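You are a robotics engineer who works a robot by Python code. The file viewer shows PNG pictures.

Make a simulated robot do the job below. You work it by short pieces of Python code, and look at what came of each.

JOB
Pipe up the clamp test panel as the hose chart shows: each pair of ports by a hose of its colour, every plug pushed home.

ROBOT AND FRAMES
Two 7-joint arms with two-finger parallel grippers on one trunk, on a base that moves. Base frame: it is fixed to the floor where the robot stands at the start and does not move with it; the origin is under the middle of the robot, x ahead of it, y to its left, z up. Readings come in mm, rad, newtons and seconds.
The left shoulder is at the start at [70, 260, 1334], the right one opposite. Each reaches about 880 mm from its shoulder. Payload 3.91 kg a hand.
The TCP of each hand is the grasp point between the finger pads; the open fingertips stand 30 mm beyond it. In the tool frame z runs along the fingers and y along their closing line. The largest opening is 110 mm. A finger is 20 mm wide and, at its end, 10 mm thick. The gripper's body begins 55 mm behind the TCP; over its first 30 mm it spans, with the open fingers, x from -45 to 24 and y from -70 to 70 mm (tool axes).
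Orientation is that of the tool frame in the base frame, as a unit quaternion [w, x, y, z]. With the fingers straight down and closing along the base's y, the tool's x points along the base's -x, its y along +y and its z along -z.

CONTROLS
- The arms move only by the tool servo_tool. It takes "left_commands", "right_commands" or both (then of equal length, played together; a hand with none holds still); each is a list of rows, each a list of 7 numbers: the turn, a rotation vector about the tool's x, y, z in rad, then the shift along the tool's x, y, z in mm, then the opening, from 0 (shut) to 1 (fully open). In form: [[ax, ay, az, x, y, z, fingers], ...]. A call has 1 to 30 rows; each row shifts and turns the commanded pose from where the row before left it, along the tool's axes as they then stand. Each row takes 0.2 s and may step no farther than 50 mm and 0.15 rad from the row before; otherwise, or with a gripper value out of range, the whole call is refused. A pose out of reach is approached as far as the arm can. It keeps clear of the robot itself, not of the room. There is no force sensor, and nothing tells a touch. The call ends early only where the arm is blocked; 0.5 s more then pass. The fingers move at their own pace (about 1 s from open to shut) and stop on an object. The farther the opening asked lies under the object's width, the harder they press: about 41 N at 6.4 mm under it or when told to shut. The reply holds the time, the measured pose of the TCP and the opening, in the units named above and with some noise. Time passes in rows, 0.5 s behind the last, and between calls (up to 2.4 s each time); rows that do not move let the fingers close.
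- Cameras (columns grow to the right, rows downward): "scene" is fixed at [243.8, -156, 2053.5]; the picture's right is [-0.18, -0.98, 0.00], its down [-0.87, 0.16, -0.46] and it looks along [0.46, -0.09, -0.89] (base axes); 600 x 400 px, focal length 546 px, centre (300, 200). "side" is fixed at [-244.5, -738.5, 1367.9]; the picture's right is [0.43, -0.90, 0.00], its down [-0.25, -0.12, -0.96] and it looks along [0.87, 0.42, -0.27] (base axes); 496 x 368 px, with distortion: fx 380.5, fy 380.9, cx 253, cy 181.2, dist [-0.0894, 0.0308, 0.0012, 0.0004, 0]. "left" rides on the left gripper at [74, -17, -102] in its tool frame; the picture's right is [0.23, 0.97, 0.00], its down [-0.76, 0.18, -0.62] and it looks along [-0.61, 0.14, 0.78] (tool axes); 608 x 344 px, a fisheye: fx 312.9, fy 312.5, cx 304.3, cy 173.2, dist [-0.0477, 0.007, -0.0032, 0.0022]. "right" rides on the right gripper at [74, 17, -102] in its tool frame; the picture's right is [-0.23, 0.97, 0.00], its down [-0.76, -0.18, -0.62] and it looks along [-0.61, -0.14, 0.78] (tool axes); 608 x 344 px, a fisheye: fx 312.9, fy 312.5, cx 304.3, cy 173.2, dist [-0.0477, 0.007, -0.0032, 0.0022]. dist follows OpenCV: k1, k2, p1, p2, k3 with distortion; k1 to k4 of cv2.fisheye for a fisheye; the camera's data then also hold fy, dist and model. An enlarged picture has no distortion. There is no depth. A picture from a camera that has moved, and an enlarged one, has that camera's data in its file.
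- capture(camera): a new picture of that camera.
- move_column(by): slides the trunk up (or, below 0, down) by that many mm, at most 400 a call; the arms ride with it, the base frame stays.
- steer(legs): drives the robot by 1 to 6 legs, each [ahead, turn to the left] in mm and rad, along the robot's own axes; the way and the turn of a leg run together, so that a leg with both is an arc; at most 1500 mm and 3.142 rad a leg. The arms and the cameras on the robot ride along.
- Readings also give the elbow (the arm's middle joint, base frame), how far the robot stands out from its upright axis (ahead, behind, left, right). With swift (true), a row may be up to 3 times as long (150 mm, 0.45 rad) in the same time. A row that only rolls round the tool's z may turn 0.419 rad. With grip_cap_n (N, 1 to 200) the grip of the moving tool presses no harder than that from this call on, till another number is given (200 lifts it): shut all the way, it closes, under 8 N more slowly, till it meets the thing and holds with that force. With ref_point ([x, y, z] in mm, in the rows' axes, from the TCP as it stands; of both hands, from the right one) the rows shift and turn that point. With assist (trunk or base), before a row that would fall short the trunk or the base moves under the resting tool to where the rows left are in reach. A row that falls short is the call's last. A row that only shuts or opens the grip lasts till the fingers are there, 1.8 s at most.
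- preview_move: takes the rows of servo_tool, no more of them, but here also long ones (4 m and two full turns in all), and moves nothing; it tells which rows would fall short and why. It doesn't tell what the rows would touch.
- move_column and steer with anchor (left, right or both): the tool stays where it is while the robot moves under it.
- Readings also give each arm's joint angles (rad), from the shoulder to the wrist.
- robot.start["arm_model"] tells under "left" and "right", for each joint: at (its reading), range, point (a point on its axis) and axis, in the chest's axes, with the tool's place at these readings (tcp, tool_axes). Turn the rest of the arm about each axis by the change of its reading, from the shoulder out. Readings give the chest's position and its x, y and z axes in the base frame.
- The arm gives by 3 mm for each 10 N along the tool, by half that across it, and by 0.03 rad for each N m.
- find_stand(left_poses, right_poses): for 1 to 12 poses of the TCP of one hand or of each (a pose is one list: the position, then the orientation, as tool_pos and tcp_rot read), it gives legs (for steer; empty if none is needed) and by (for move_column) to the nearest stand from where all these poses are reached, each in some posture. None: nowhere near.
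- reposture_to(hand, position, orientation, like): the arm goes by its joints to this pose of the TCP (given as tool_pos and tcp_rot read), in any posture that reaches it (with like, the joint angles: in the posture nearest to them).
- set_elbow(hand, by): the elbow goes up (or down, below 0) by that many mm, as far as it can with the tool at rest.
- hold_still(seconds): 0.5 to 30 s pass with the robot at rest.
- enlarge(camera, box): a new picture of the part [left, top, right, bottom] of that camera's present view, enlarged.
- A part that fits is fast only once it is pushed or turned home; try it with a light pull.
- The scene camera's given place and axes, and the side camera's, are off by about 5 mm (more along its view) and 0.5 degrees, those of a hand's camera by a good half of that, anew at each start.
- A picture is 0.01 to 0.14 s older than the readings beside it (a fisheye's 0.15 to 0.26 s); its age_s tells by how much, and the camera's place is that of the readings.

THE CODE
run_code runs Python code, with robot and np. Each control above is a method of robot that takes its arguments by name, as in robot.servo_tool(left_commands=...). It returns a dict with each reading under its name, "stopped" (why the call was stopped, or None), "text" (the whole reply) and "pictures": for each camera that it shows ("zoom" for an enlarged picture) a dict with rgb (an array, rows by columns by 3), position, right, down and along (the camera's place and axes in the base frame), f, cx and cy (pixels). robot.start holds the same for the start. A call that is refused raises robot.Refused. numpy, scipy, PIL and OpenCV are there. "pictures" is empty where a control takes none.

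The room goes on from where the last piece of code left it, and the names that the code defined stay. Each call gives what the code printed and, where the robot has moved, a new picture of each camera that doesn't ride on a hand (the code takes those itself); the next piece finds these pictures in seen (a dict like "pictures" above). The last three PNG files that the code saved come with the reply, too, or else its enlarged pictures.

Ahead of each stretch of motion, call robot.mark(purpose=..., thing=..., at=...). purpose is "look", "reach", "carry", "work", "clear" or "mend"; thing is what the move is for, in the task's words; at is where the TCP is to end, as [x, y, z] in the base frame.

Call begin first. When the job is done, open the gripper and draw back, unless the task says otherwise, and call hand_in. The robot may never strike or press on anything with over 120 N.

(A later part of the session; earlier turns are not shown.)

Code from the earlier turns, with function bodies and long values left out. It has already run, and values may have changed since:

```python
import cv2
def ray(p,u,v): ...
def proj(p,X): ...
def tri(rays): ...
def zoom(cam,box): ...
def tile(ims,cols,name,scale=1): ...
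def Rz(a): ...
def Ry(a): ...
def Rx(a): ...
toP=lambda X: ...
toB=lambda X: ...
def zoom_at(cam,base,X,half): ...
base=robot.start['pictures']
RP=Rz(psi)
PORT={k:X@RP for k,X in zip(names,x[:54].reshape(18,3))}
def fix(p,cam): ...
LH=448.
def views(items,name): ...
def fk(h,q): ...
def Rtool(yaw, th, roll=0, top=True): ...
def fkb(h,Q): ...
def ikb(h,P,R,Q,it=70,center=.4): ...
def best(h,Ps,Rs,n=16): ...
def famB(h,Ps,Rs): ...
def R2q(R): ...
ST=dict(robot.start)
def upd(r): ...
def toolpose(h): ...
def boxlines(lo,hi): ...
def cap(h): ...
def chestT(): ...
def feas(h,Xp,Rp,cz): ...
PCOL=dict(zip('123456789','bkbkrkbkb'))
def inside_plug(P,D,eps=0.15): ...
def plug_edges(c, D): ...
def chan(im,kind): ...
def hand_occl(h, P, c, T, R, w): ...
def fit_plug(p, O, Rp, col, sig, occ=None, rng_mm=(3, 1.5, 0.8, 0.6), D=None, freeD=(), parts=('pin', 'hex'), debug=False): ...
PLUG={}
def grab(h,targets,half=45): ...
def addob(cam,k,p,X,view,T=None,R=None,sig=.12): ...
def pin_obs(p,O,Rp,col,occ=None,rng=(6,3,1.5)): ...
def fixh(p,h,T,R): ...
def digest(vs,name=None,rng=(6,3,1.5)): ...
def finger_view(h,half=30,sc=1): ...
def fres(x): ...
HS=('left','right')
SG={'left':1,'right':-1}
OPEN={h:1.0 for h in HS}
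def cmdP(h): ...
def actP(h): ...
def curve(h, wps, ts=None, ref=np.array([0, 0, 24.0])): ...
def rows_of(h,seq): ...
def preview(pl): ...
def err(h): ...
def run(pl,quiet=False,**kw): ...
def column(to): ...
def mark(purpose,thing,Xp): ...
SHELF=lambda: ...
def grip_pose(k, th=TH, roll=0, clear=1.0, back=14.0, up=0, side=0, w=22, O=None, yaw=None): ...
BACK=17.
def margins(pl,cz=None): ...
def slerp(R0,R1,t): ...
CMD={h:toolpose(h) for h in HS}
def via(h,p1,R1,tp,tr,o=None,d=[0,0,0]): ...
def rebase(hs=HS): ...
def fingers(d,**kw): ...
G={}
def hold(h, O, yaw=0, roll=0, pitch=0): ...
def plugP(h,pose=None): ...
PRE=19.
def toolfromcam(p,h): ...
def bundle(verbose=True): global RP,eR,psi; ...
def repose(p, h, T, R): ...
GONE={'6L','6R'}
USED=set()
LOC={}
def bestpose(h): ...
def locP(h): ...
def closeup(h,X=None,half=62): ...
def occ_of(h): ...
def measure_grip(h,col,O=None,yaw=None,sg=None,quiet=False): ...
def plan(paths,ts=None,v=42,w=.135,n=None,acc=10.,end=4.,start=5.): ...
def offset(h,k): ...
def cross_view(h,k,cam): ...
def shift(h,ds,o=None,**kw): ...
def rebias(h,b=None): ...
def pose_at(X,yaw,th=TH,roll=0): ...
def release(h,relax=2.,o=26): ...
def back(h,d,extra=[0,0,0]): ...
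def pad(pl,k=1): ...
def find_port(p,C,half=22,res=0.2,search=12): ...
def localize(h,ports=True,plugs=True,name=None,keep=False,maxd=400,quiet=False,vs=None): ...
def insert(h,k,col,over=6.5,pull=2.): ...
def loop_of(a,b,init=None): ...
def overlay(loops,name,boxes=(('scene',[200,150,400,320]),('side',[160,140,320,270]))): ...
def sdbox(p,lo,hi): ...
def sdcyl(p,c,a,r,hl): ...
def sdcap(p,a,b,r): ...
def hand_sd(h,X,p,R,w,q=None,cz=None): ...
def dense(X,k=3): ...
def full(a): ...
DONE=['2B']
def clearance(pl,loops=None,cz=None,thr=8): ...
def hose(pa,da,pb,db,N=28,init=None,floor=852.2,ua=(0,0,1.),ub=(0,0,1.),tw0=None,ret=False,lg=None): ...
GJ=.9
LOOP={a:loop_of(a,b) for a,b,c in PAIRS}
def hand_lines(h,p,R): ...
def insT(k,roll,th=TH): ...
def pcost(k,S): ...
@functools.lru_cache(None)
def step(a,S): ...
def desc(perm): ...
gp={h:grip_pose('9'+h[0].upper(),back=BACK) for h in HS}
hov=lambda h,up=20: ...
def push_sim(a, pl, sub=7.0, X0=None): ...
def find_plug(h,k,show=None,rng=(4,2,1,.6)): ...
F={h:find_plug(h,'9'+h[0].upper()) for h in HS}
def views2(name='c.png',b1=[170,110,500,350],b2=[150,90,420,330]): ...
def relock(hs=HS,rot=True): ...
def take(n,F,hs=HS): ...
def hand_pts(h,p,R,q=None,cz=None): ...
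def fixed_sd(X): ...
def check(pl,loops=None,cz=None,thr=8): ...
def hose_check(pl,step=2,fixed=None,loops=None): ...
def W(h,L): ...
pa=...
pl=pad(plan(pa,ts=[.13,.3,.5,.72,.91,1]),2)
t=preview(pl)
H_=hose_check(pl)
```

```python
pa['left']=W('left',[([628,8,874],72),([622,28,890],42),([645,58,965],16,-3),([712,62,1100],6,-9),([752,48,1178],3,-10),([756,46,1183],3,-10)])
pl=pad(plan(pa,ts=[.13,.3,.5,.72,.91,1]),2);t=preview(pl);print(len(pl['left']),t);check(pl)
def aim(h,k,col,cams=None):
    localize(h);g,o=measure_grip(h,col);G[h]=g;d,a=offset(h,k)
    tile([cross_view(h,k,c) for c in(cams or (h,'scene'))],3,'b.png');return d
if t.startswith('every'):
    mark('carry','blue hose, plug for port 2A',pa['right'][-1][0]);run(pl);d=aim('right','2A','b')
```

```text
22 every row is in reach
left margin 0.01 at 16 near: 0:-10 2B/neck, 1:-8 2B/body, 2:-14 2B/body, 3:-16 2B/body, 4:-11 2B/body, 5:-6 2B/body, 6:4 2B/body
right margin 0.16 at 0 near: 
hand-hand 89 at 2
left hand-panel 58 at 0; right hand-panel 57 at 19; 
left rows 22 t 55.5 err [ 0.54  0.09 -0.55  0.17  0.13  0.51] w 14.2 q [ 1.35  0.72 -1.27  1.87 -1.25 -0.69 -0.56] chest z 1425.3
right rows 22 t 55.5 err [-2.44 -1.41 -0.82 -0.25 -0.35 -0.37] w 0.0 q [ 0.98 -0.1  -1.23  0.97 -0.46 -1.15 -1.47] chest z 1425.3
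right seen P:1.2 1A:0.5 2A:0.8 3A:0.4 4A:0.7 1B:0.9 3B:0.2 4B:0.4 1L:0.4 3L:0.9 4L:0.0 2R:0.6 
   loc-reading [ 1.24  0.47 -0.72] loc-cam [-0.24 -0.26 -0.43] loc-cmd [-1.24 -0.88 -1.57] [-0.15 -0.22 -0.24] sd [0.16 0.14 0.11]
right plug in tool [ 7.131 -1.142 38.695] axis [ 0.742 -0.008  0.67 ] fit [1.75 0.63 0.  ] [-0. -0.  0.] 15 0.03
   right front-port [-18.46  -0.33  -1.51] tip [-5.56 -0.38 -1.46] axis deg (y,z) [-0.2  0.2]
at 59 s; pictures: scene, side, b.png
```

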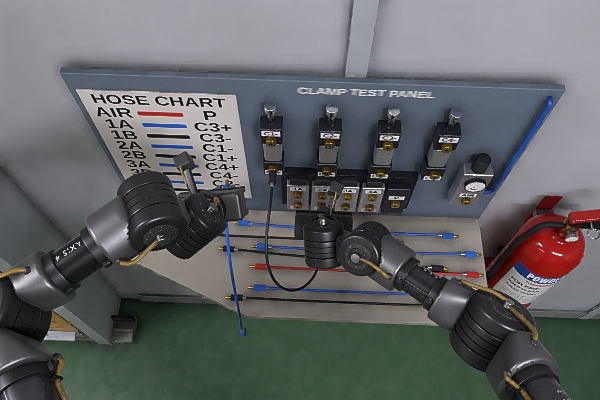

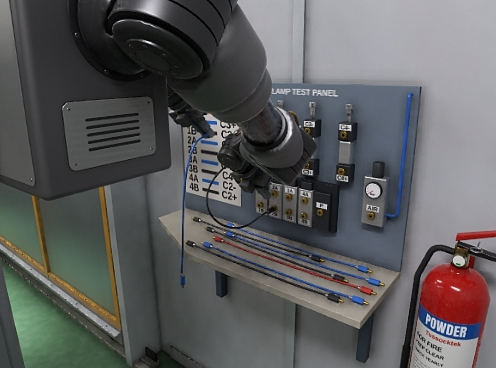

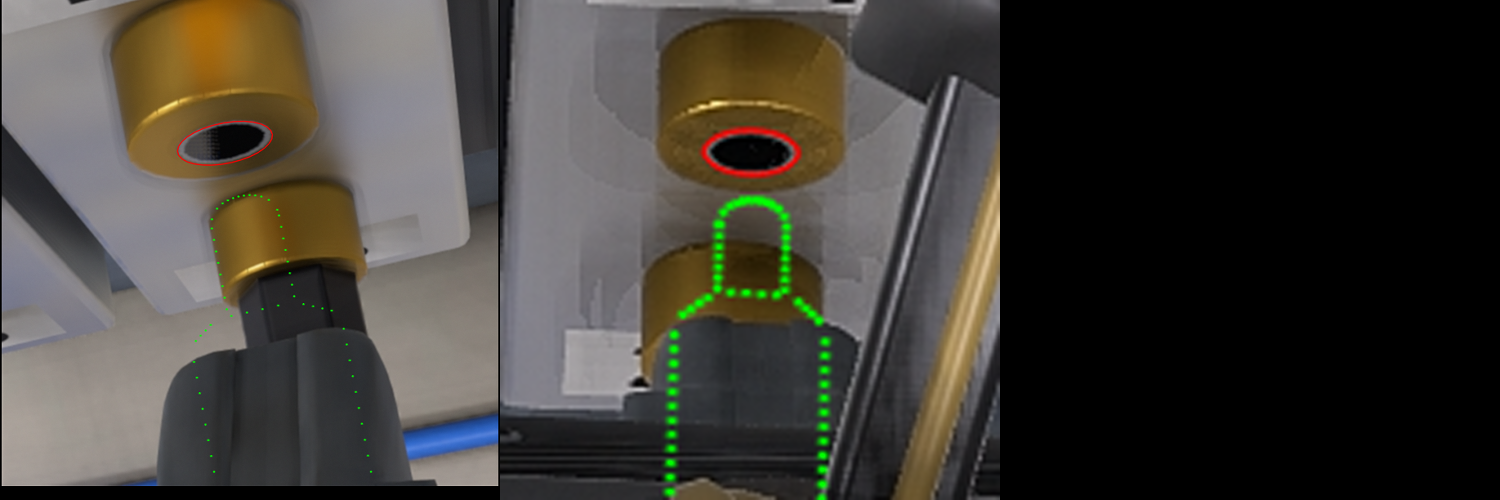

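```python
G.pop('right');LOC.clear()
upd(robot.hold_still(seconds=1.0));print(ST['time'])
localize('left');g,o=measure_grip('left','b');print(G['left'][0])
tile([o['big'],cap('left')['rgb']],2,'a.png');views2('c.png',[160,150,500,375],[140,100,400,330])
```

```text
62.1
left seen C1-:0.5 C2-:0.1 C2+:0.6 C3-:0.3 
   loc-reading [-0.86  0.78 -0.81] loc-cam [-0.04  0.96 -0.87] loc-cmd [-0.32  0.97 -1.43] [0.15 0.06 0.52] sd [0.32 0.28 0.29]
left plug in tool [ 6.278 -0.318 37.798] axis [ 0.745 -0.004  0.668] fit [ 0.06  0.13 -0.  ] [ 1.9 -0.   0.1] 40 0.09
[ 6.235 -0.185 37.761]
at 62 s; pictures: scene, side, a.png, c.png
```

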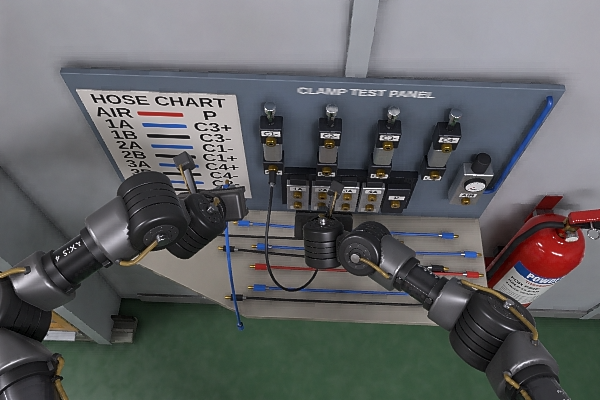

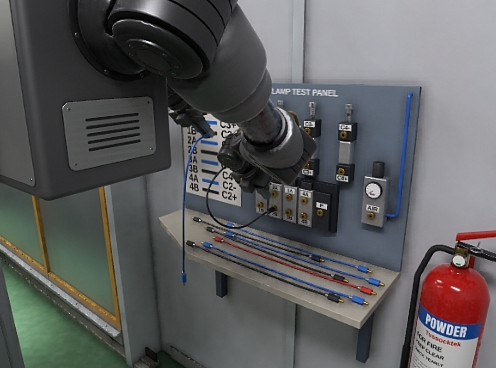

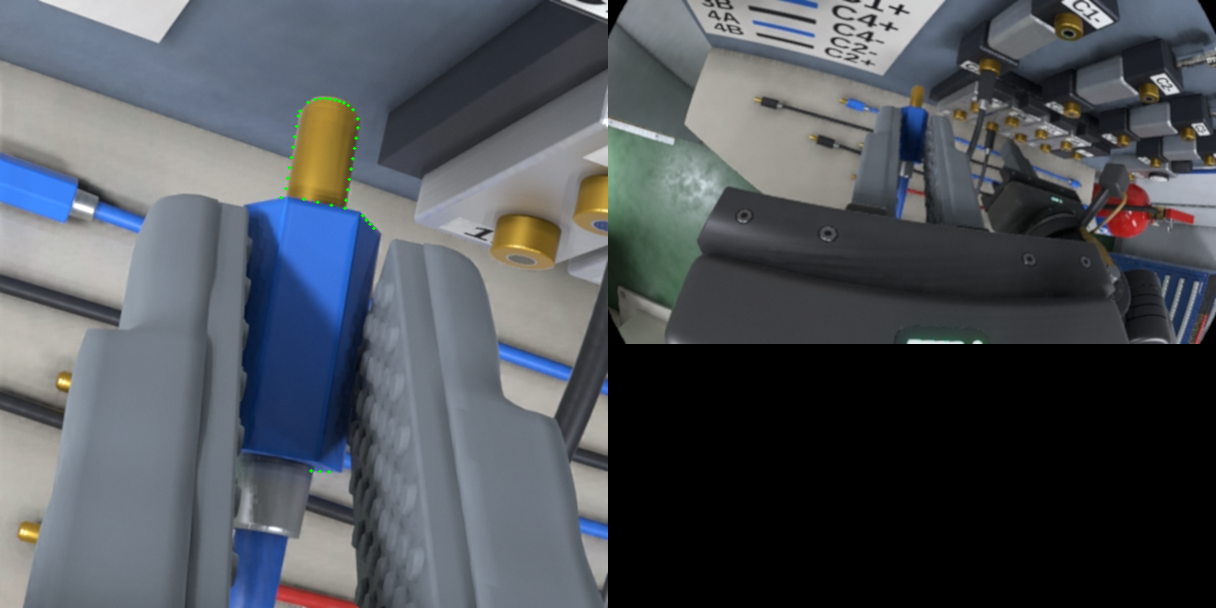

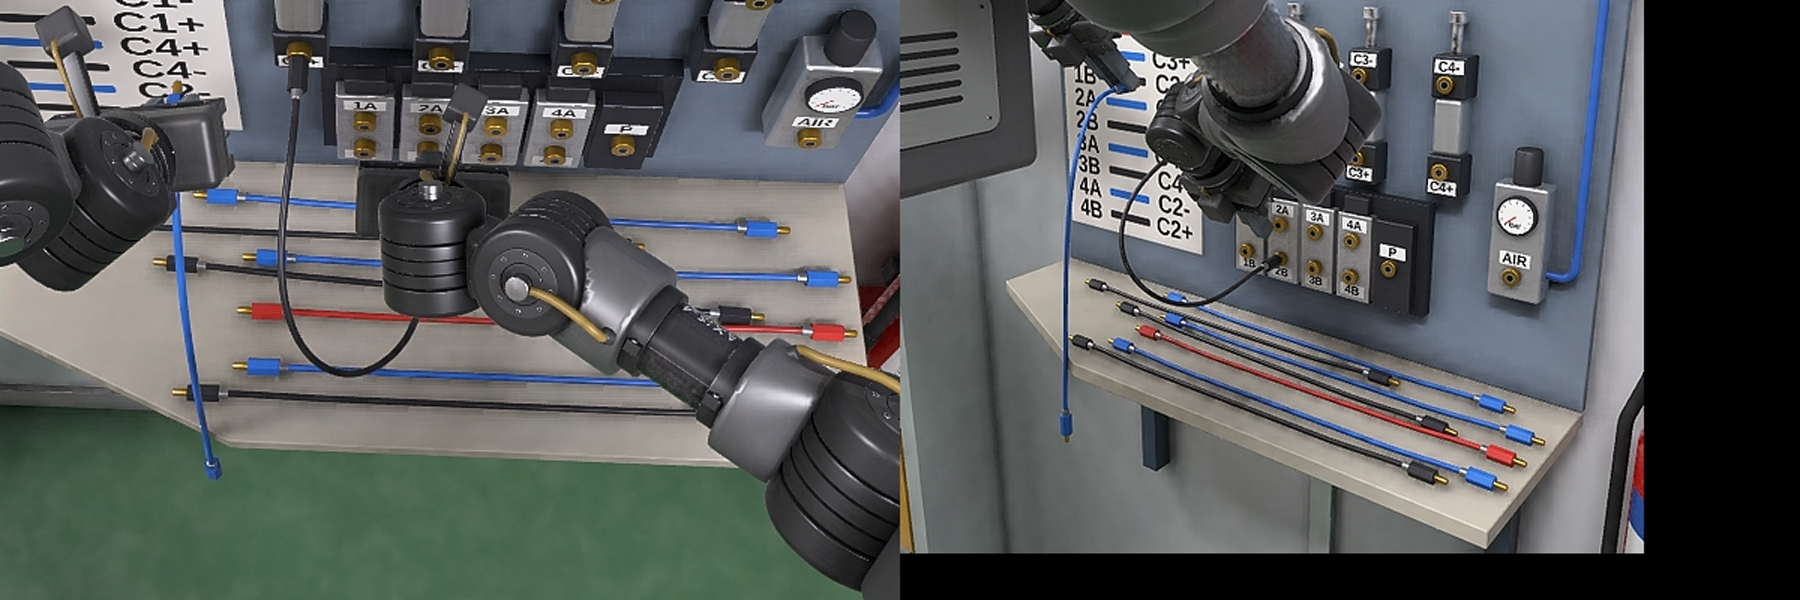

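```python
sA=fix(zoom('scene',[190,290,290,357]),'scene');sB=fix(zoom('side',[143,245,226,307]),'side');tile([sA['rgb'],sB['rgb']],2,'a.png')
def blob(p,X,r=60):
    m=(chan(p['rgb'],'b')>.5).astype(np.uint8);ppm=p['f']/np.linalg.norm(X-p['position']);k=int(9*ppm)|1
    m=cv2.morphologyEx(m,cv2.MORPH_OPEN,cv2.getStructuringElement(cv2.MORPH_ELLIPSE,(k,k)));n,lab,st,cen=cv2.connectedComponentsWithStats(m)
    i=1+np.argmin(np.linalg.norm(cen[1:]-proj(p,X)[0],axis=1));return cen[i]+.5
X0=toB([620,40,760]);X,e=tri([ray(p,*blob(p,X0)) for p in(sA,sB)]);print(toP(X),e,plugP('left',locP('left')))
HANG=toP(X)-plugP('left',locP('left'))[0];print(HANG)
for zl in(1230,1280,1330):
  for sl in(-40,-110):
    Ol=np.array([690,sl,zl]);Xp=Ol+[-132,0,HANG[2]];row=[]
    for yaw in(-70,-90,-110,-130):
        R=Rtool(yaw,-48);L=feas('right',Xp-R@[0,0,24],R,1425);row.append(famB('right',[L[0]],[L[1]])[0][0])
    p,R=hold('left',Ol,0,-10);L=feas('left',p,R,1425);Q,e,mg,pts=ikb('left',np.array([L[0]]),np.array([L[1]]),np.array([ST['left_joint angles']]))
    print(Ol,'right margins',np.round(row,2),'left',mg.round(2),e.round(1),Q.round(2))
```

```text
[608.429  46.153 752.115] [0.6578029104811598, 0.6578029104812142] (array([ 755.679,   47.114, 1181.551]), array([ 0.998,  0.061, -0.001]))
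[-147.249   -0.961 -429.436]
[ 690  -40 1230] right margins [-0.27  0.2   0.36  0.35] left [0.35] [0.] [[ 1.96  0.49 -1.97  2.16 -1.07 -0.57  0.06]]
[ 690 -110 1230] right margins [0.1  0.4  0.49 0.5 ] left [0.39] [0.] [[ 2.    0.25 -2.01  2.09 -1.08 -0.54  0.25]]
[ 690  -40 1280] right margins [0.04 0.36 0.43 0.41] left [0.35] [0.] [[ 2.09  0.49 -1.97  2.17 -1.08 -0.44  0.09]]
[ 690 -110 1280] right margins [0.2  0.52 0.54 0.54] left [0.39] [0.] [[ 2.12  0.27 -1.99  2.09 -1.08 -0.42  0.25]]
[ 690  -40 1330] right margins [0.   0.44 0.47 0.45] left [0.37] [0.] [[ 2.21  0.49 -1.95  2.14 -1.09 -0.3   0.08]]
[ 690 -110 1330] right margins [0.02 0.61 0.59 0.57] left [0.39] [0.] [[ 2.23  0.28 -1.96  2.07 -1.08 -0.29  0.23]]
at 62 s; pictures: a.png
```

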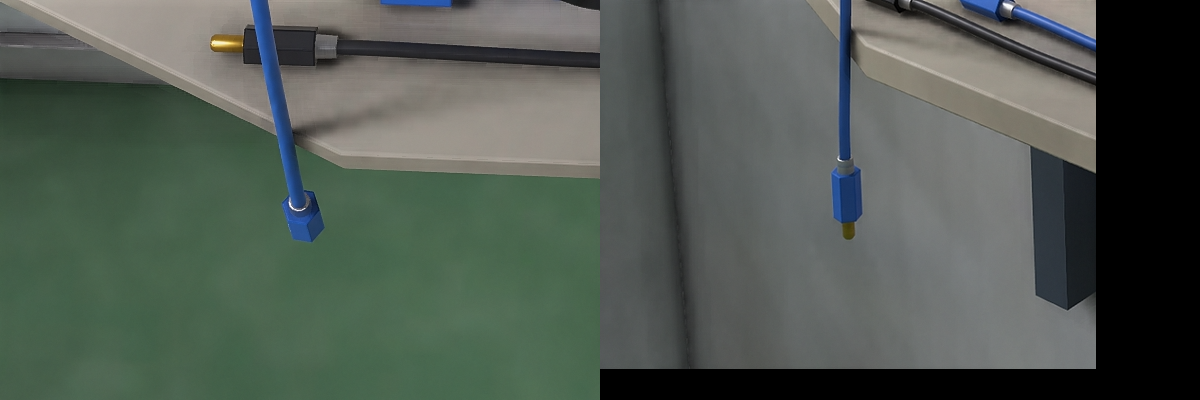

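```python
relock(['left']);CMD['right']=toolpose('right')
Ol=np.array([700,-70,1292.]);Of=Ol+[-141,0,-429-13.5];Rg=Rtool(-105,-48);GD=np.array([10,0,34.])
pg=Of-Rg@GD;pre=pg-42*Rg[:,2]
p0,R0=cmdP('right')
pa={'right':[(*back('right',25,[-30,-25,0]),15),(*pose_at([690,-270,1010],-35,15),35),(*pose_at([590,-220,935],-80,-25),50),(pre,Rg,50)],
    'left':[(*hold('left',[752,44,1188],3,-10),0),(*hold('left',[727,8,1228],2,-10),0),(*hold('left',[705,-52,1278],0,-10),0),(*hold('left',Ol,0,-10),0)]}
pl=plan(pa,ts=[.17,.44,.74,1]);n=len(pl['left'])
u=np.arange(1,n+1)/n;u=u-np.sin(2*np.pi*u)/(2*np.pi);gL=curve('left',[(*hold('left',[722,10,1235],2,-10),0),(*hold('left',Ol,0,-10),0)]);pl['left']=[gL(t) for t in u]
pl=pad(pl,1);t=preview(pl);print(n,t);check(pl)
Xh=lambda O:np.array([O+[-141,0,-z] for z in np.linspace(120,450,30)])
print([int(min(d.min() for d in hand_sd('right',Xh(plugP('left',a)[0]),*b).values())) for a,b in zip(pl['left'],pl['right'])])
```

```text
23 right hand would fall short: row 16, 17, 18, 19, 20, 21, 22, 23 (row 16: the arm would meet the robot's body; short by 18.0 mm and 0.14 rad; another posture of the arm reaches the last pose; with assist the robot looks for a place from which the rows are in reach)
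right margin -0.04 at 18 near: 
left margin -0.08 at 22 near: 
hand-hand 91 at 0
right hand-panel 66 at 0; left hand-panel 135 at 0; 
[140, 142, 154, 174, 188, 200, 209, 216, 217, 213, 211, 209, 203, 198, 190, 176, 156, 130, 101, 71, 49, 36, 32, 32]
at 62 s; pictures: scene, side
```

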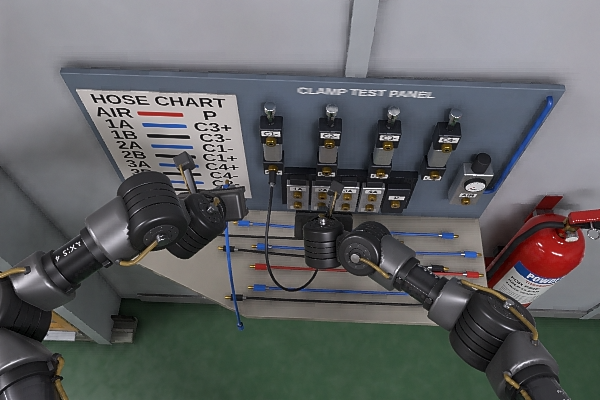

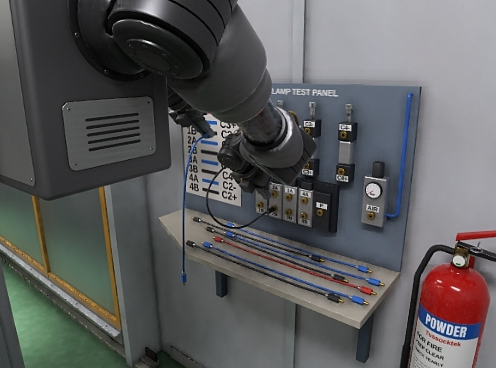

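```python
for sl in(-70,-120):
  for yaw in(-105,-125,-145):
    Ol=np.array([700,sl,1292.]);Of=Ol+[-141,0,-429-13.5];Rg=Rtool(yaw,-48);pg=Of-Rg@GD;pre=pg-42*Rg[:,2]
    pa={'right':[(*back('right',25,[-30,-25,0]),15),via('right',pre,Rg,.5,.45,35,[0,-100,30]),via('right',pre,Rg,.85,.85,50,[0,-55,25]),(pre,Rg,50),(pg,Rg,50)]}
    pl=plan(pa,ts=[.15,.42,.7,.9,1]);n=len(pl['right'])
    u=np.arange(1,n+1)/n;u=u-np.sin(2*np.pi*u)/(2*np.pi);gL=curve('left',[(*hold('left',[722,(sl+46)/2,1235],2,-10),0),(*hold('left',Ol,0,-10),0)]);pl['left']=[gL(t) for t in u]
    print(sl,yaw,n,preview(pl)[:170],margins({'right':pl['right']})['right'].min())
```

```text
-70 -105 23 right hand would fall short: row 12, 13, 14, 15 (row 12: the arm would meet the robot's body; short by 13.0 mm and 0.14 rad; another posture of the arm reaches the last p -0.03
-70 -125 25 every row is in reach 0.23
-70 -145 26 every row is in reach 0.33
-120 -105 23 right hand would fall short: row 11, 12, 13, 14, 15, 17 (row 11: the arm would meet the robot's body; short by 12.0 mm and 0.14 rad; another posture of the arm reaches th -0.08
-120 -125 25 every row is in reach 0.0
-120 -145 26 every row is in reach 0.33
at 62 s; pictures: scene, side
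```

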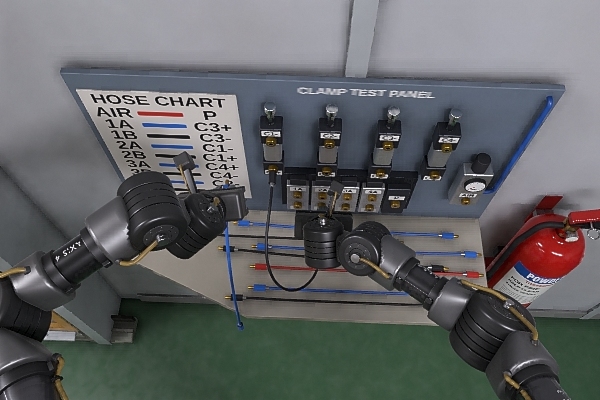

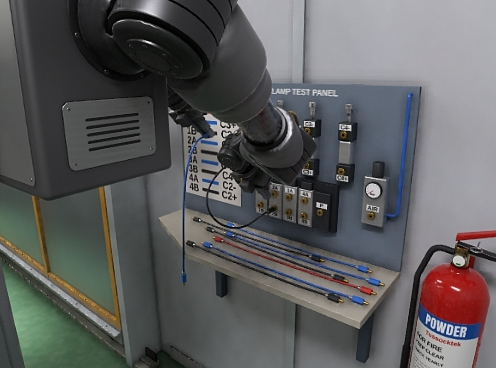

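```python
sl=-70;Ol=np.array([700,sl,1292.]);Of=Ol+[-141,0,-429-13.5];Rg=Rtool(-130,-48);pg=Of-Rg@GD;pre=pg-42*Rg[:,2]
pa={'right':[(*back('right',25,[-30,-25,0]),15),via('right',pre,Rg,.5,.45,35,[0,-100,30]),via('right',pre,Rg,.85,.85,50,[0,-55,25]),(pre,Rg,50)]}
pl=plan(pa,ts=[.15,.42,.72,1]);n=len(pl['right'])
u=np.arange(1,n+1)/n;u=u-np.sin(2*np.pi*u)/(2*np.pi);gL=curve('left',[(*hold('left',[722,(sl+46)/2+10,1235],2,-10),0),(*hold('left',Ol,0,-10),0)]);pl['left']=[gL(t) for t in u]
pl=pad(pl,1);t=preview(pl);print(n,t);check(pl)
if t.startswith('every'):
    mark('mend','hanging plug of the blue hose',pre);run(pl)
    def hang_meas(X0,name=None):
        ps=[fix(zoom_at(c,fix(base[c],c),toB(X0),hf),c) for c,hf in(('scene',50),('side',42))]+[closeup('right',toB(X0),70)]
        if name: tile([p['rgb'] for p in ps],3,name)
        return ps
    ps=hang_meas(Of+[0,0,13],'a.png')
```

```text
24 every row is in reach
right margin 0.32 at 12 near: 
left margin -0.08 at 23 near: 
hand-hand 92 at 0
right hand-panel 65 at 0; left hand-panel 135 at 0; 
right rows 25 t 68.2 err [ 2.32  0.18  1.85  0.   -0.16 -0.01] w 50.2 q [-0.04 -0.13 -0.56  1.58 -0.16 -0.81 -0.18] chest z 1423.1
left rows 25 t 68.2 err [-1.42 -1.08 -0.12 -0.04  0.06 -0.14] w 14.2 q [ 2.03  0.43 -1.83  2.09 -1.19 -0.41  0.1 ] chest z 1423.1
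at 69 s; pictures: scene, side, a.png
```

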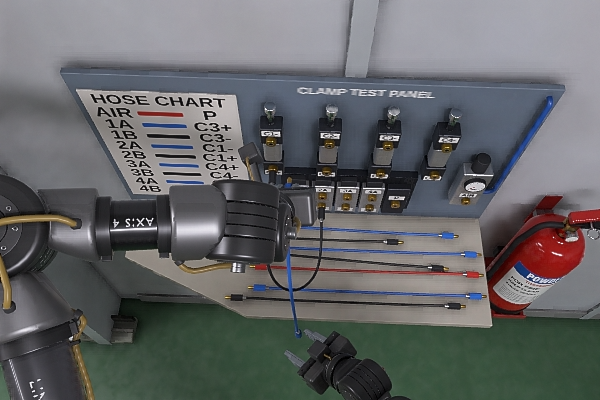

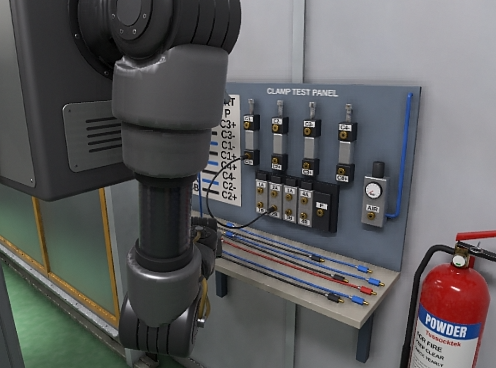

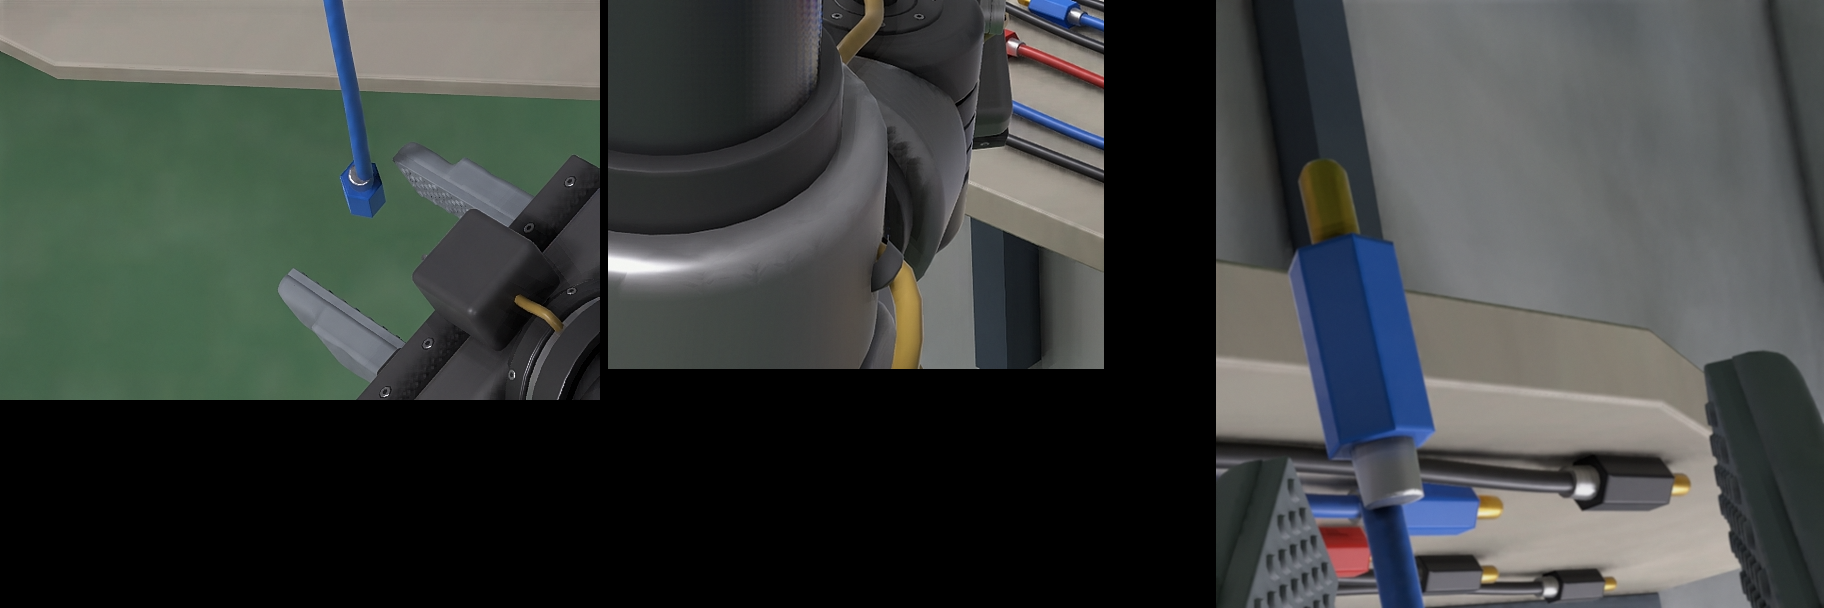

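```python
def hang_pos(X0):
    a=fix(zoom_at('scene',fix(base['scene'],'scene'),toB(X0),50),'scene');b=closeup('right',toB(X0),80)
    X,e=tri([ray(p,*blob(p,toB(X0))) for p in(a,b)]);return toP(X),e[0],toP(hit2(a,toB(X0)))
def hit2(p,X0):
    o,d=ray(p,*blob(p,X0));return o+d*(X0[2]-o[2])/d[2]
Xc=Of+[5,-10,13]
for i in range(6):
    upd(robot.hold_still(seconds=.5));X,e,X2=hang_pos(Xc);print(ST['time'],np.round(X,1),round(e,1),np.round(X2,1))
tile([closeup('right',toB(X),80)['rgb']],1,'a.png')
```

```text
71.5 [572.4 -77.3 861.9] 1.5 [571.1 -76.2 862.5]
72.4 [567.9 -71.1 862.8] 0.9 [567.3 -70.5 862.5]
72.9 [568.3 -71.7 862.6] 1.1 [567.5 -70.9 862.5]
73.4 [568.3 -71.7 862.6] 1.1 [567.5 -70.9 862.5]
73.9 [568.3 -71.7 862.6] 1.1 [567.5 -70.9 862.5]
74.4 [568.3 -71.7 862.6] 1.1 [567.5 -70.9 862.5]
at 74 s; pictures: scene, side, a.png
```

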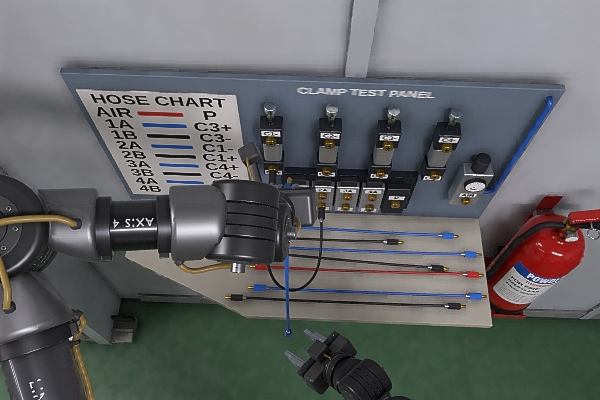

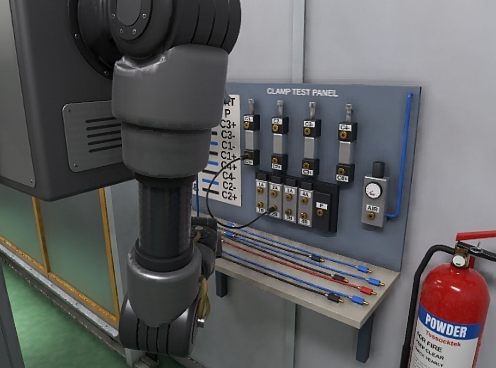

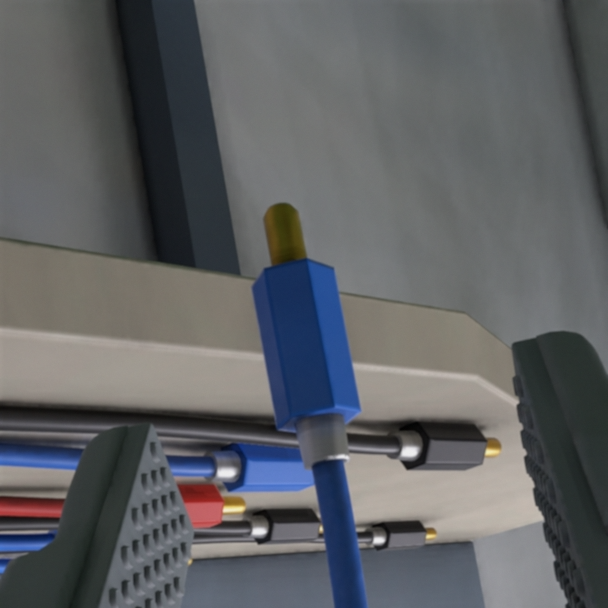

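```python
localize('right',maxd=420);X,e,X2=hang_pos(X);print(X,e)
best_=None;p=closeup('right',toB(X),62)
for ro in range(0,60,10):
    Rp=RP@Ry(np.pi/2)@Rx(np.radians(ro));o=fit_plug(p,toB(X-[0,0,13.5]),Rp,'b',[2,1.,1.,.1,.02,.02],occ=occ_of('right'),rng_mm=(2.5,1.2,.6))
    if o: 
        sc=np.mean(np.minimum(o['res']**2,.25));
        if best_ is None or sc<best_[0]: best_=(sc,o)
o=best_[1];Of=toP(o['O']);T,R=bestpose('right');print(Of,toP(o['R'][:,0]),o['rms'],'vertex dir in tool',R.T@o['R'][:,1]);tile([o['big']],1,'a.png')
relock(['right']);pg=Of-Rg@GD
pl=pad(plan({'right':[(pg-14*Rg[:,2],Rg,36),(pg,Rg,26)]}),2);print(preview(pl));mark('mend','hanging plug of the blue hose',pg);run(pl)
localize('right',maxd=420);T,R=bestpose('right');print('plug in tool',(toB(Of)-T)@R)
tile([o['big'],closeup('right')['rgb'],zoom_at('scene',fix(base['scene'],'scene'),toB(X),50)['rgb']],3,'a.png')
```

```text
right seen P:0.8 4A:0.3 4B:0.2 5L:0.3 8L:1.0 
   loc-reading [ 0.14 -0.4  -1.3 ] loc-cam [-1.44 -0.94 -0.48] loc-cmd [ 2.81 -0.5   0.41] [-0.11 -0.09 -0.08] sd [0.29 0.44 0.32]
[568.653 -71.742 861.351] 1.1773184278345734
[570.843 -71.484 849.167] [ 0.019  0.007 -1.   ] 0.0487108159470517 vertex dir in tool [-0.64   0.341  0.689]
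every row is in reach
right rows 6 t 75.7 err [ 0.15 -0.44  0.88 -0.04 -0.19  0.09] w 25.6 q [ 0.09 -0.13 -0.64  1.36 -0.13 -0.68 -0.08] chest z 1423.5
right seen 4B:0.8 
   loc-reading [ 0.4  -0.23 -0.4 ] loc-cam [ 0.01 -1.12 -1.19] loc-cmd [ 0.57 -0.72  0.45] [-0.08 -0.08 -0.1 ] sd [0.66 0.48 0.35]
plug in tool [10.203  0.927 34.44 ]
at 76 s; pictures: scene, side, a.png
```

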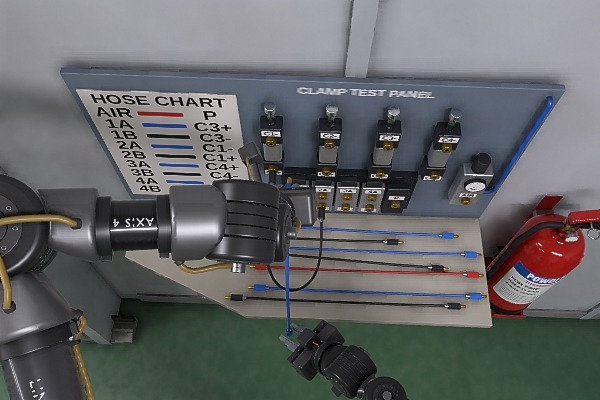

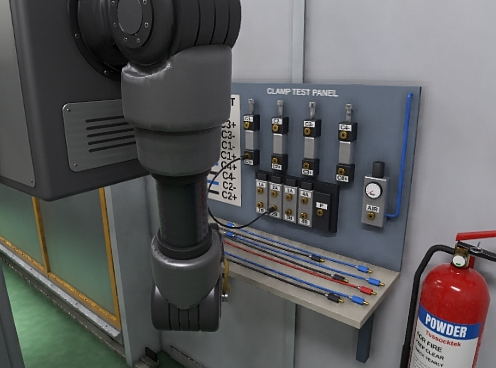

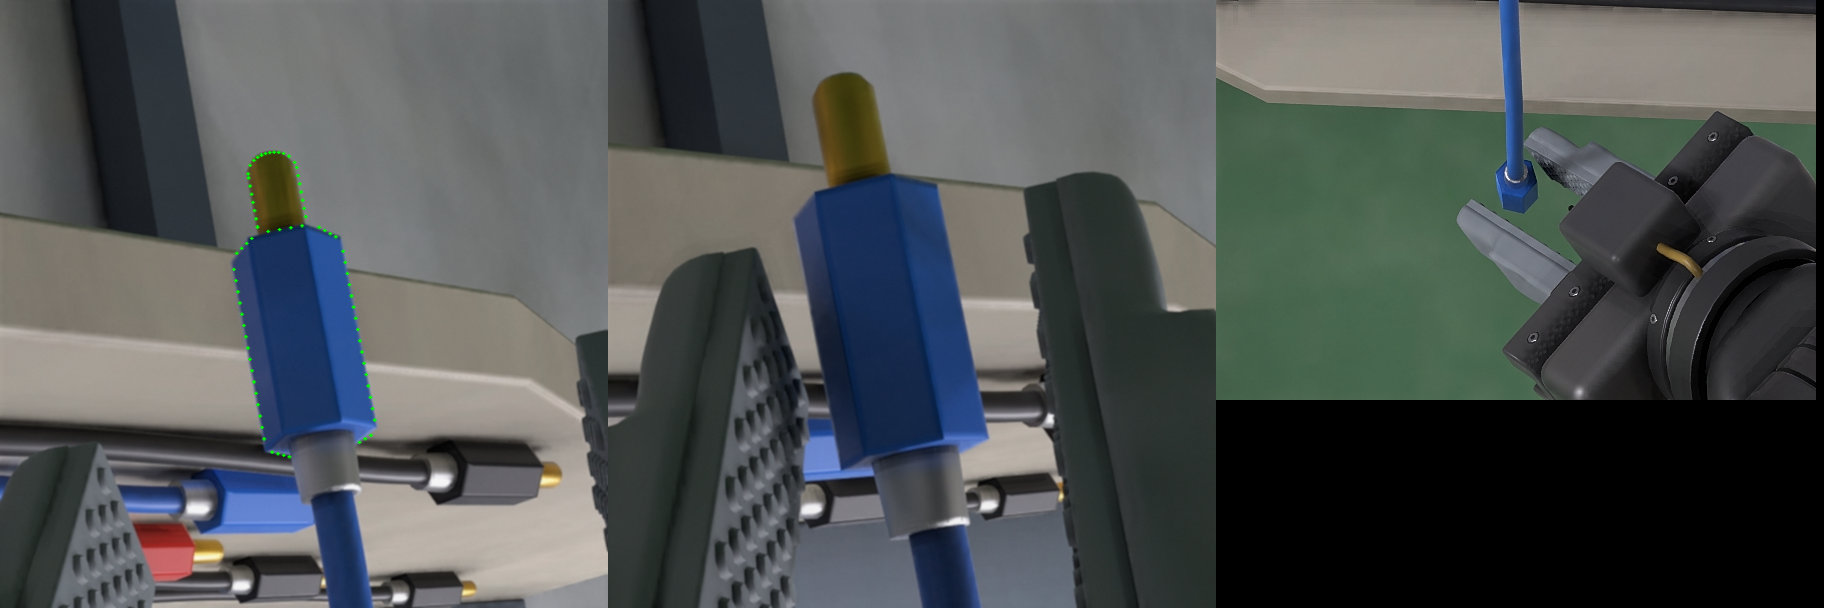

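```python
run({'right':[(*cmdP('right'),0)]*3});localize('right',maxd=420);T,R=bestpose('right')
def fit_any(h,col,g0,a0,rolls=range(0,60,10),sg=[2,1,1.5,.1,.03,.02]):
    T,R=bestpose(h);p=closeup(h);a0=np.array(a0,float);a0/=np.linalg.norm(a0);B=np.c_[a0,[0,-1,0],np.cross(a0,[0,-1,0])];res=[]
    for ro in rolls:
        o=fit_plug(p,T+R@g0,R@B@Rx(np.radians(ro)),col,sg,occ=occ_of(h),rng_mm=(2.5,1.2,.6))
        if o: res.append((np.mean(np.minimum(o['res']**2,.25)),ro,o))
    sc,ro,o=min(res,key=lambda t:t[0]);g=((o['O']-T)@R,R.T@o['R']);print(h,'roll',ro,'plug in tool',g[0],'axis',g[1][:,0],'rms',round(o['rms'],2),'sd',o['sd']);return g,o
g,o=fit_any('right','b',np.array([10.2,0,34.4]),[.743,0,.669]);G['right']=g
O,a=plugP('right',locP('right'));print(O,a)
X,e,X2=hang_pos(O-13.5*a);print(X-(O-13.5*a),X2-(O-13.5*a),e)
tile([o['big'],zoom_at('scene',fix(base['scene'],'scene'),toB(X),50)['rgb']],2,'a.png')
```

```text
right rows 3 t 77.2 err [ 0.23 -0.32  0.78 -0.04 -0.19  0.09] w 14.1 q [ 0.09 -0.13 -0.64  1.36 -0.13 -0.68 -0.08] chest z 1423.5
right seen 4B:0.8 
   loc-reading [ 0.43 -0.3  -0.41] loc-cam [-0.04 -1.23 -1.18] loc-cmd [ 0.67 -0.68  0.33] [-0.09 -0.07 -0.09] sd [0.66 0.48 0.35]
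right roll 0 plug in tool [ 9.452 -0.189 34.855] axis [ 0.732 -0.002  0.681] rms 0.14 sd [0.419 0.169 1.143 0.061 0.016 0.012]
[572.325 -71.54  849.333] [ 0.013  0.01  -1.   ]
[-1.816 -2.571 -0.947] [-2.158 -2.494  0.   ] 0.13979093716180016
at 77 s; pictures: scene, side, a.png
```

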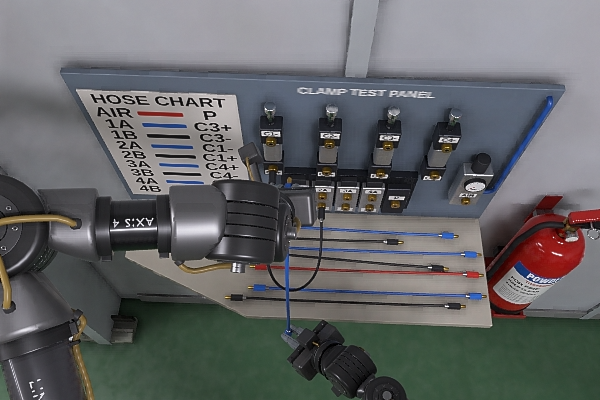

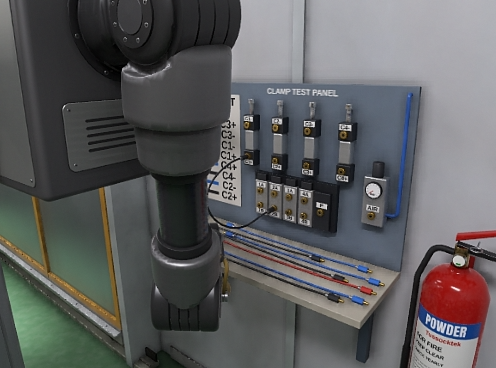

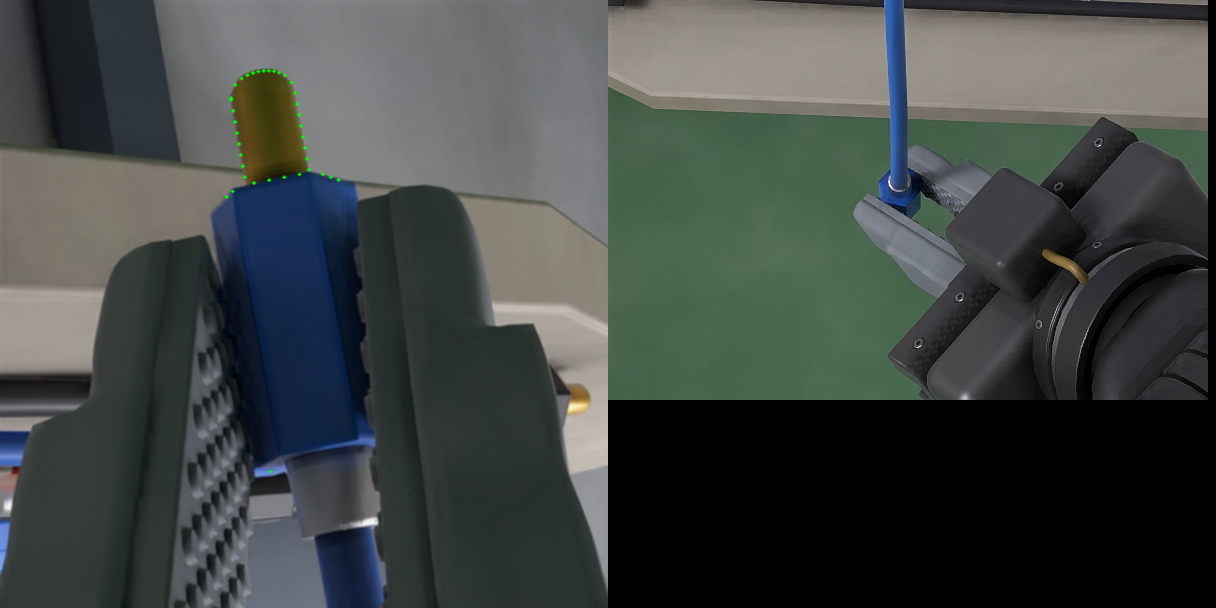

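```python
relock(['right']);CMD['left']=toolpose('left')
Ol_,al=plugP('left');Or_,ar=plugP('right',locP('right'));t_=np.linspace(0,1,29)[:,None]
init=(1-t_)**3*(Ol_-35*al)+3*t_*(1-t_)**2*(Ol_-160*al)+3*t_**2*(1-t_)*(Or_-335*ar)+t_**3*(Or_-35*ar)
uL=cmdP('left')[1]@G['left'][1][:,2];uR=cmdP('right')[1]@G['right'][1][:,2]
GJs=GJ;GJ=0;Xn,tw=hose(Ol_-35*al,-al,Or_-35*ar,-ar,init=init,ua=uL,ub=uR,ret=True,floor=0);GJ=GJs;print('twist offset',tw)
UROT={'left':0,'right':tw}
def hose_check(pl,step=2,fixed=None,loops=None,X=None,tw=None):
    out=[];N=len(next(iter(pl.values())));txt=[]
    for i in list(range(step-1,N-1,step))+[N-1]:
        e=[];U=[];PS={}
        for h in HS:
            if fixed and h in fixed: O,a,u=fixed[h]
            else:
                ps=pl[h][i] if h in pl else (*cmdP(h),0);O,a=plugP(h,ps);u=ps[1]@G[h][1]@Rx(-UROT[h])[:,2];PS[h]=ps
            e+=[O-35*a,-a];U.append(u)
        t=np.linspace(0,1,29)[:,None]
        if X is None: init=None if np.linalg.norm(e[0]-e[2])<380 else e[0]*(1-t)+e[2]*t+np.sin(np.pi*t)*np.array([-.9,0,-.3])*np.sqrt(max(LH**2-np.sum((e[0]-e[2])**2),0))/2.2
        else: init=X+(e[0]-X[0])*(1-t)+(e[2]-X[-1])*t
        X,tw=hose(*e,init=init,ua=U[0],ub=U[1],tw0=tw,ret=True);out.append(X);Xd=dense(X)
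        dl=min([(np.linalg.norm(Xd[:,None]-full(a)[None],axis=2).min(),a) for a in (loops if loops is not None else DONE)])
        dh=min(min(d.min() for k,d in hand_sd(h,Xd,ps[0],ps[1],14).items() if k!='finger') for h,ps in PS.items())
        txt.append('%d: ch%d z%d tw%.1f hand%d %s%d'%(i,np.linalg.norm(e[0]-e[2]),X[:,2].min(),tw,dh,dl[1]+':',dl[0]))
    print(' | '.join(txt));return out
fin=hold('right',PORT['2A']-[PRE+2,0,0]);R0=cmdP('right')[1]
def at_plug(h,O,R): return (np.array(O,float)-R@G[h][0],R,0)
pa={'right':[at_plug('right',[578,-105,895],slerp(R0,fin[1],.15)),at_plug('right',[615,-185,960],slerp(R0,fin[1],.5)),at_plug('right',[700,-195,1015],slerp(R0,fin[1],.88)),(*hold('right',PORT['2A']+[-46,-5,5]),0),(*fin,0)],
    'left':W('left',[([700,-55,1285],0,-10),([712,-5,1245],1,-10),([738,35,1205],3,-10),([753,45,1190],3,-10),([756,46,1188],3,-10)])}
pl=pad(plan(pa,ts=[.16,.42,.7,.91,1],w=.12),2);t=preview(pl);print(len(pl['left']),t);check(pl);H_=hose_check(pl,X=Xn,tw=0.)
views([(X,(0,0,255),1) for X in H_]+[(LOOP[a],(0,0,0),4) for a in DONE],'b.png')
```

```text
twist offset -0.9375048235814004
28 every row is in reach
right margin 0.31 at 25 near: 
left margin -0.08 at 0 near: 
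hand-hand 95 at 24
right hand-panel 63 at 25; left hand-panel 135 at 25; 
1: ch405 z896 tw-0.1 hand39 2B:67 | 3: ch381 z918 tw-0.2 hand38 2B:70 | 5: ch358 z939 tw-0.3 hand40 2B:72 | 7: ch342 z954 tw-0.3 hand44 2B:77 | 9: ch331 z967 tw-0.3 hand48 2B:85 | 11: ch322 z979 tw-0.3 hand48 2B:93 | 13: ch312 z990 tw-0.3 hand49 2B:95 | 15: ch304 z1001 tw-0.3 hand49 2B:98 | 17: ch296 z1011 tw-0.2 hand49 2B:101 | 19: ch292 z1018 tw-0.2 hand48 2B:102 | 21: ch279 z1016 tw-0.4 hand45 2B:82 | 23: ch256 z1008 tw-0.7 hand45 2B:47 | 25: ch259 z1003 tw-0.8 hand45 2B:35 | 27: ch259 z1003 tw-0.8 hand45 2B:35
at 77 s; pictures: scene, side, b.png
```

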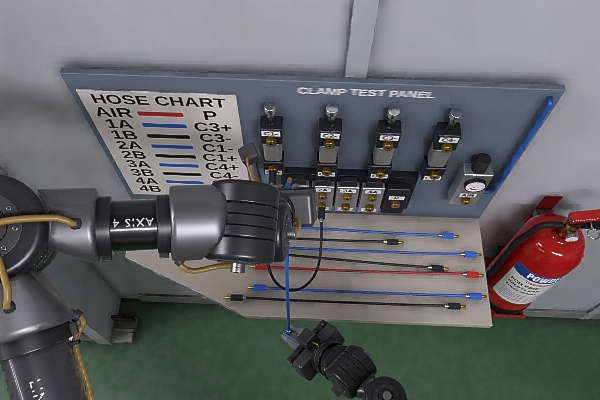

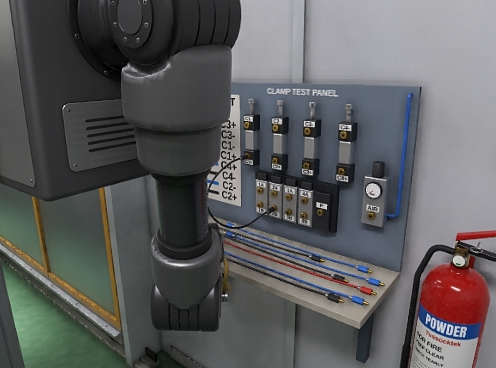

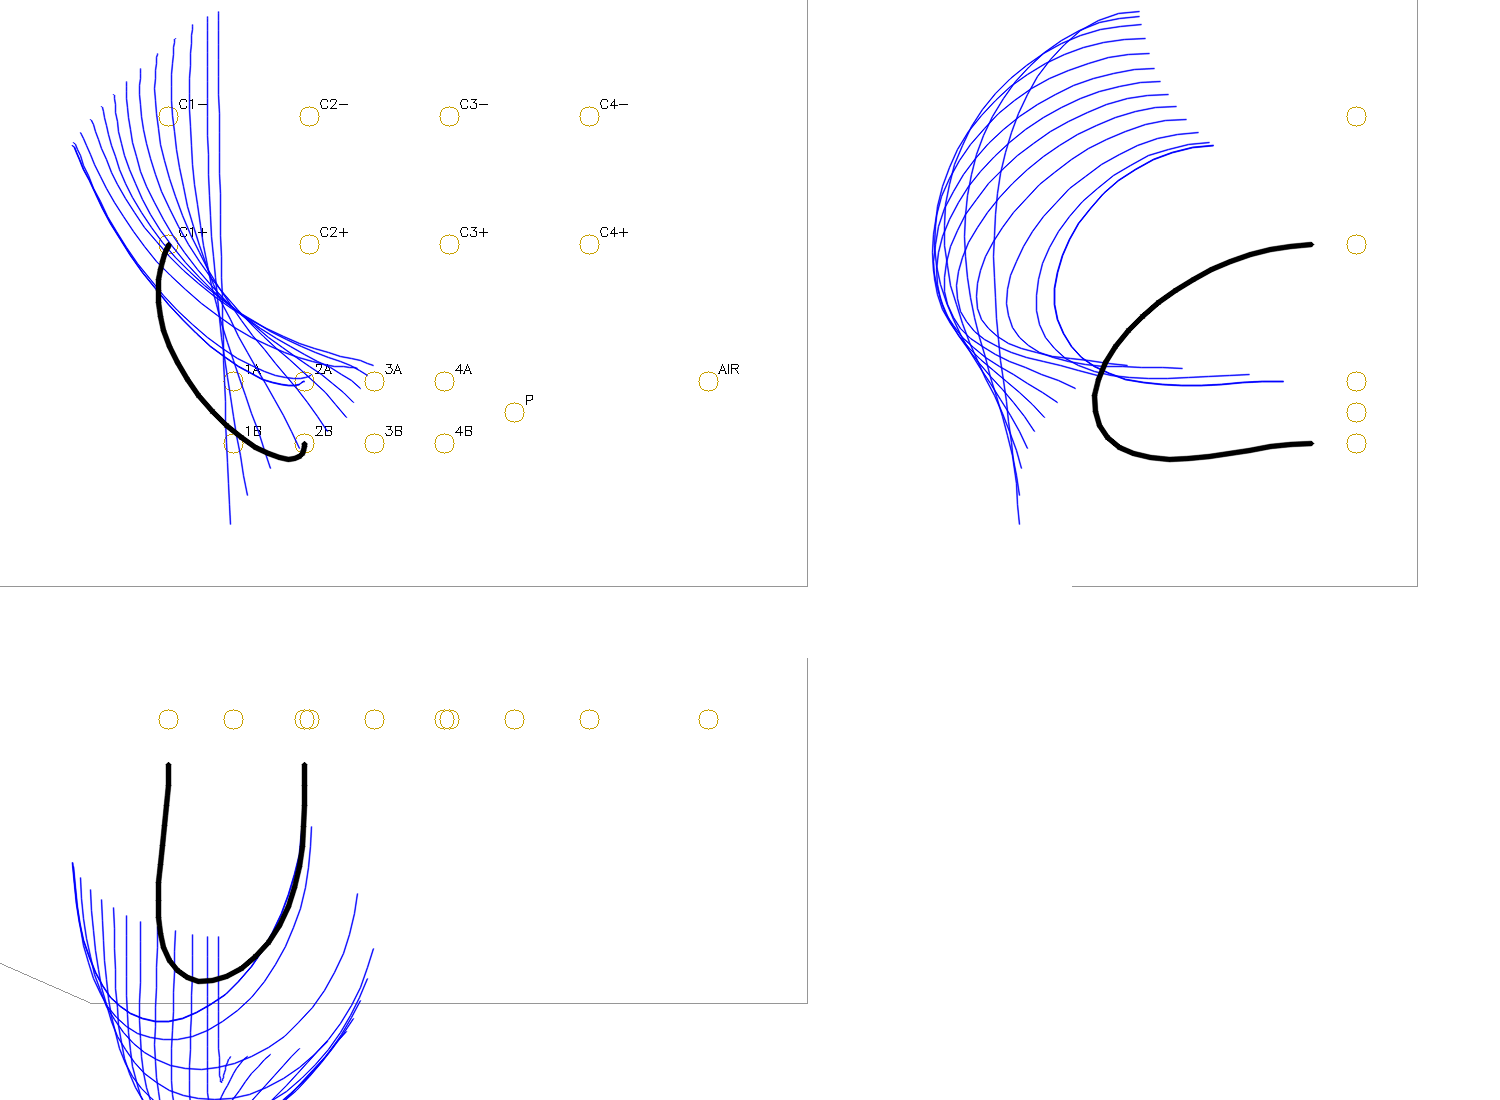

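```python
mark('carry','blue hose, plug for port 2A',fin[0]);run(pl)
localize('right');localize('left');g,o=measure_grip('right','b');G['right']=g;d,a=offset('right','2A')
tile([cross_view('right','2A',c) for c in('right','left','scene')],3,'b.png')
```

```text
right rows 28 t 82.9 err [1.69 0.49 0.07 0.25 0.02 0.09] w 14.1 q [ 1.11 -0.12 -1.45  0.92 -0.67 -1.   -1.08] chest z 1424.8
left rows 28 t 82.9 err [ 0.25  0.66  1.24  0.24 -0.18 -0.19] w 14.2 q [ 1.77  0.7  -1.91  1.91 -0.89 -0.55 -0.42] chest z 1424.8
right seen P:1.0 1A:0.5 2A:0.2 3A:0.2 4A:0.7 1B:0.1 3B:0.6 4B:0.4 1L:0.4 3L:0.6 2R:0.5 
   loc-reading [ 0.31 -0.22 -0.85] loc-cam [ 0.29 -1.62  0.06] loc-cmd [ 1.97  0.27 -0.81] [0.24 0.12 0.1 ] sd [0.16 0.15 0.11]
left seen C1-:0.7 C2-:0.2 C2+:0.7 C3-:0.2 
   loc-reading [0.53 0.25 0.27] loc-cam [ 0.16  0.3  -0.73] loc-cmd [0.77 0.91 1.51] [ 0.21 -0.18 -0.15] sd [0.32 0.29 0.3 ]
right plug in tool [ 9.406  0.172 34.861] axis [0.732 0.005 0.682] fit [-0.03 -0.36  0.  ] [-1.5 -0.  -0.4] 31 0.08
   right front-port [-19.06  -0.06  -0.88] tip [-6.16 -0.13 -0.91] axis deg (y,z) [-0.3 -0.1]
at 83 s; pictures: scene, side, b.png
```

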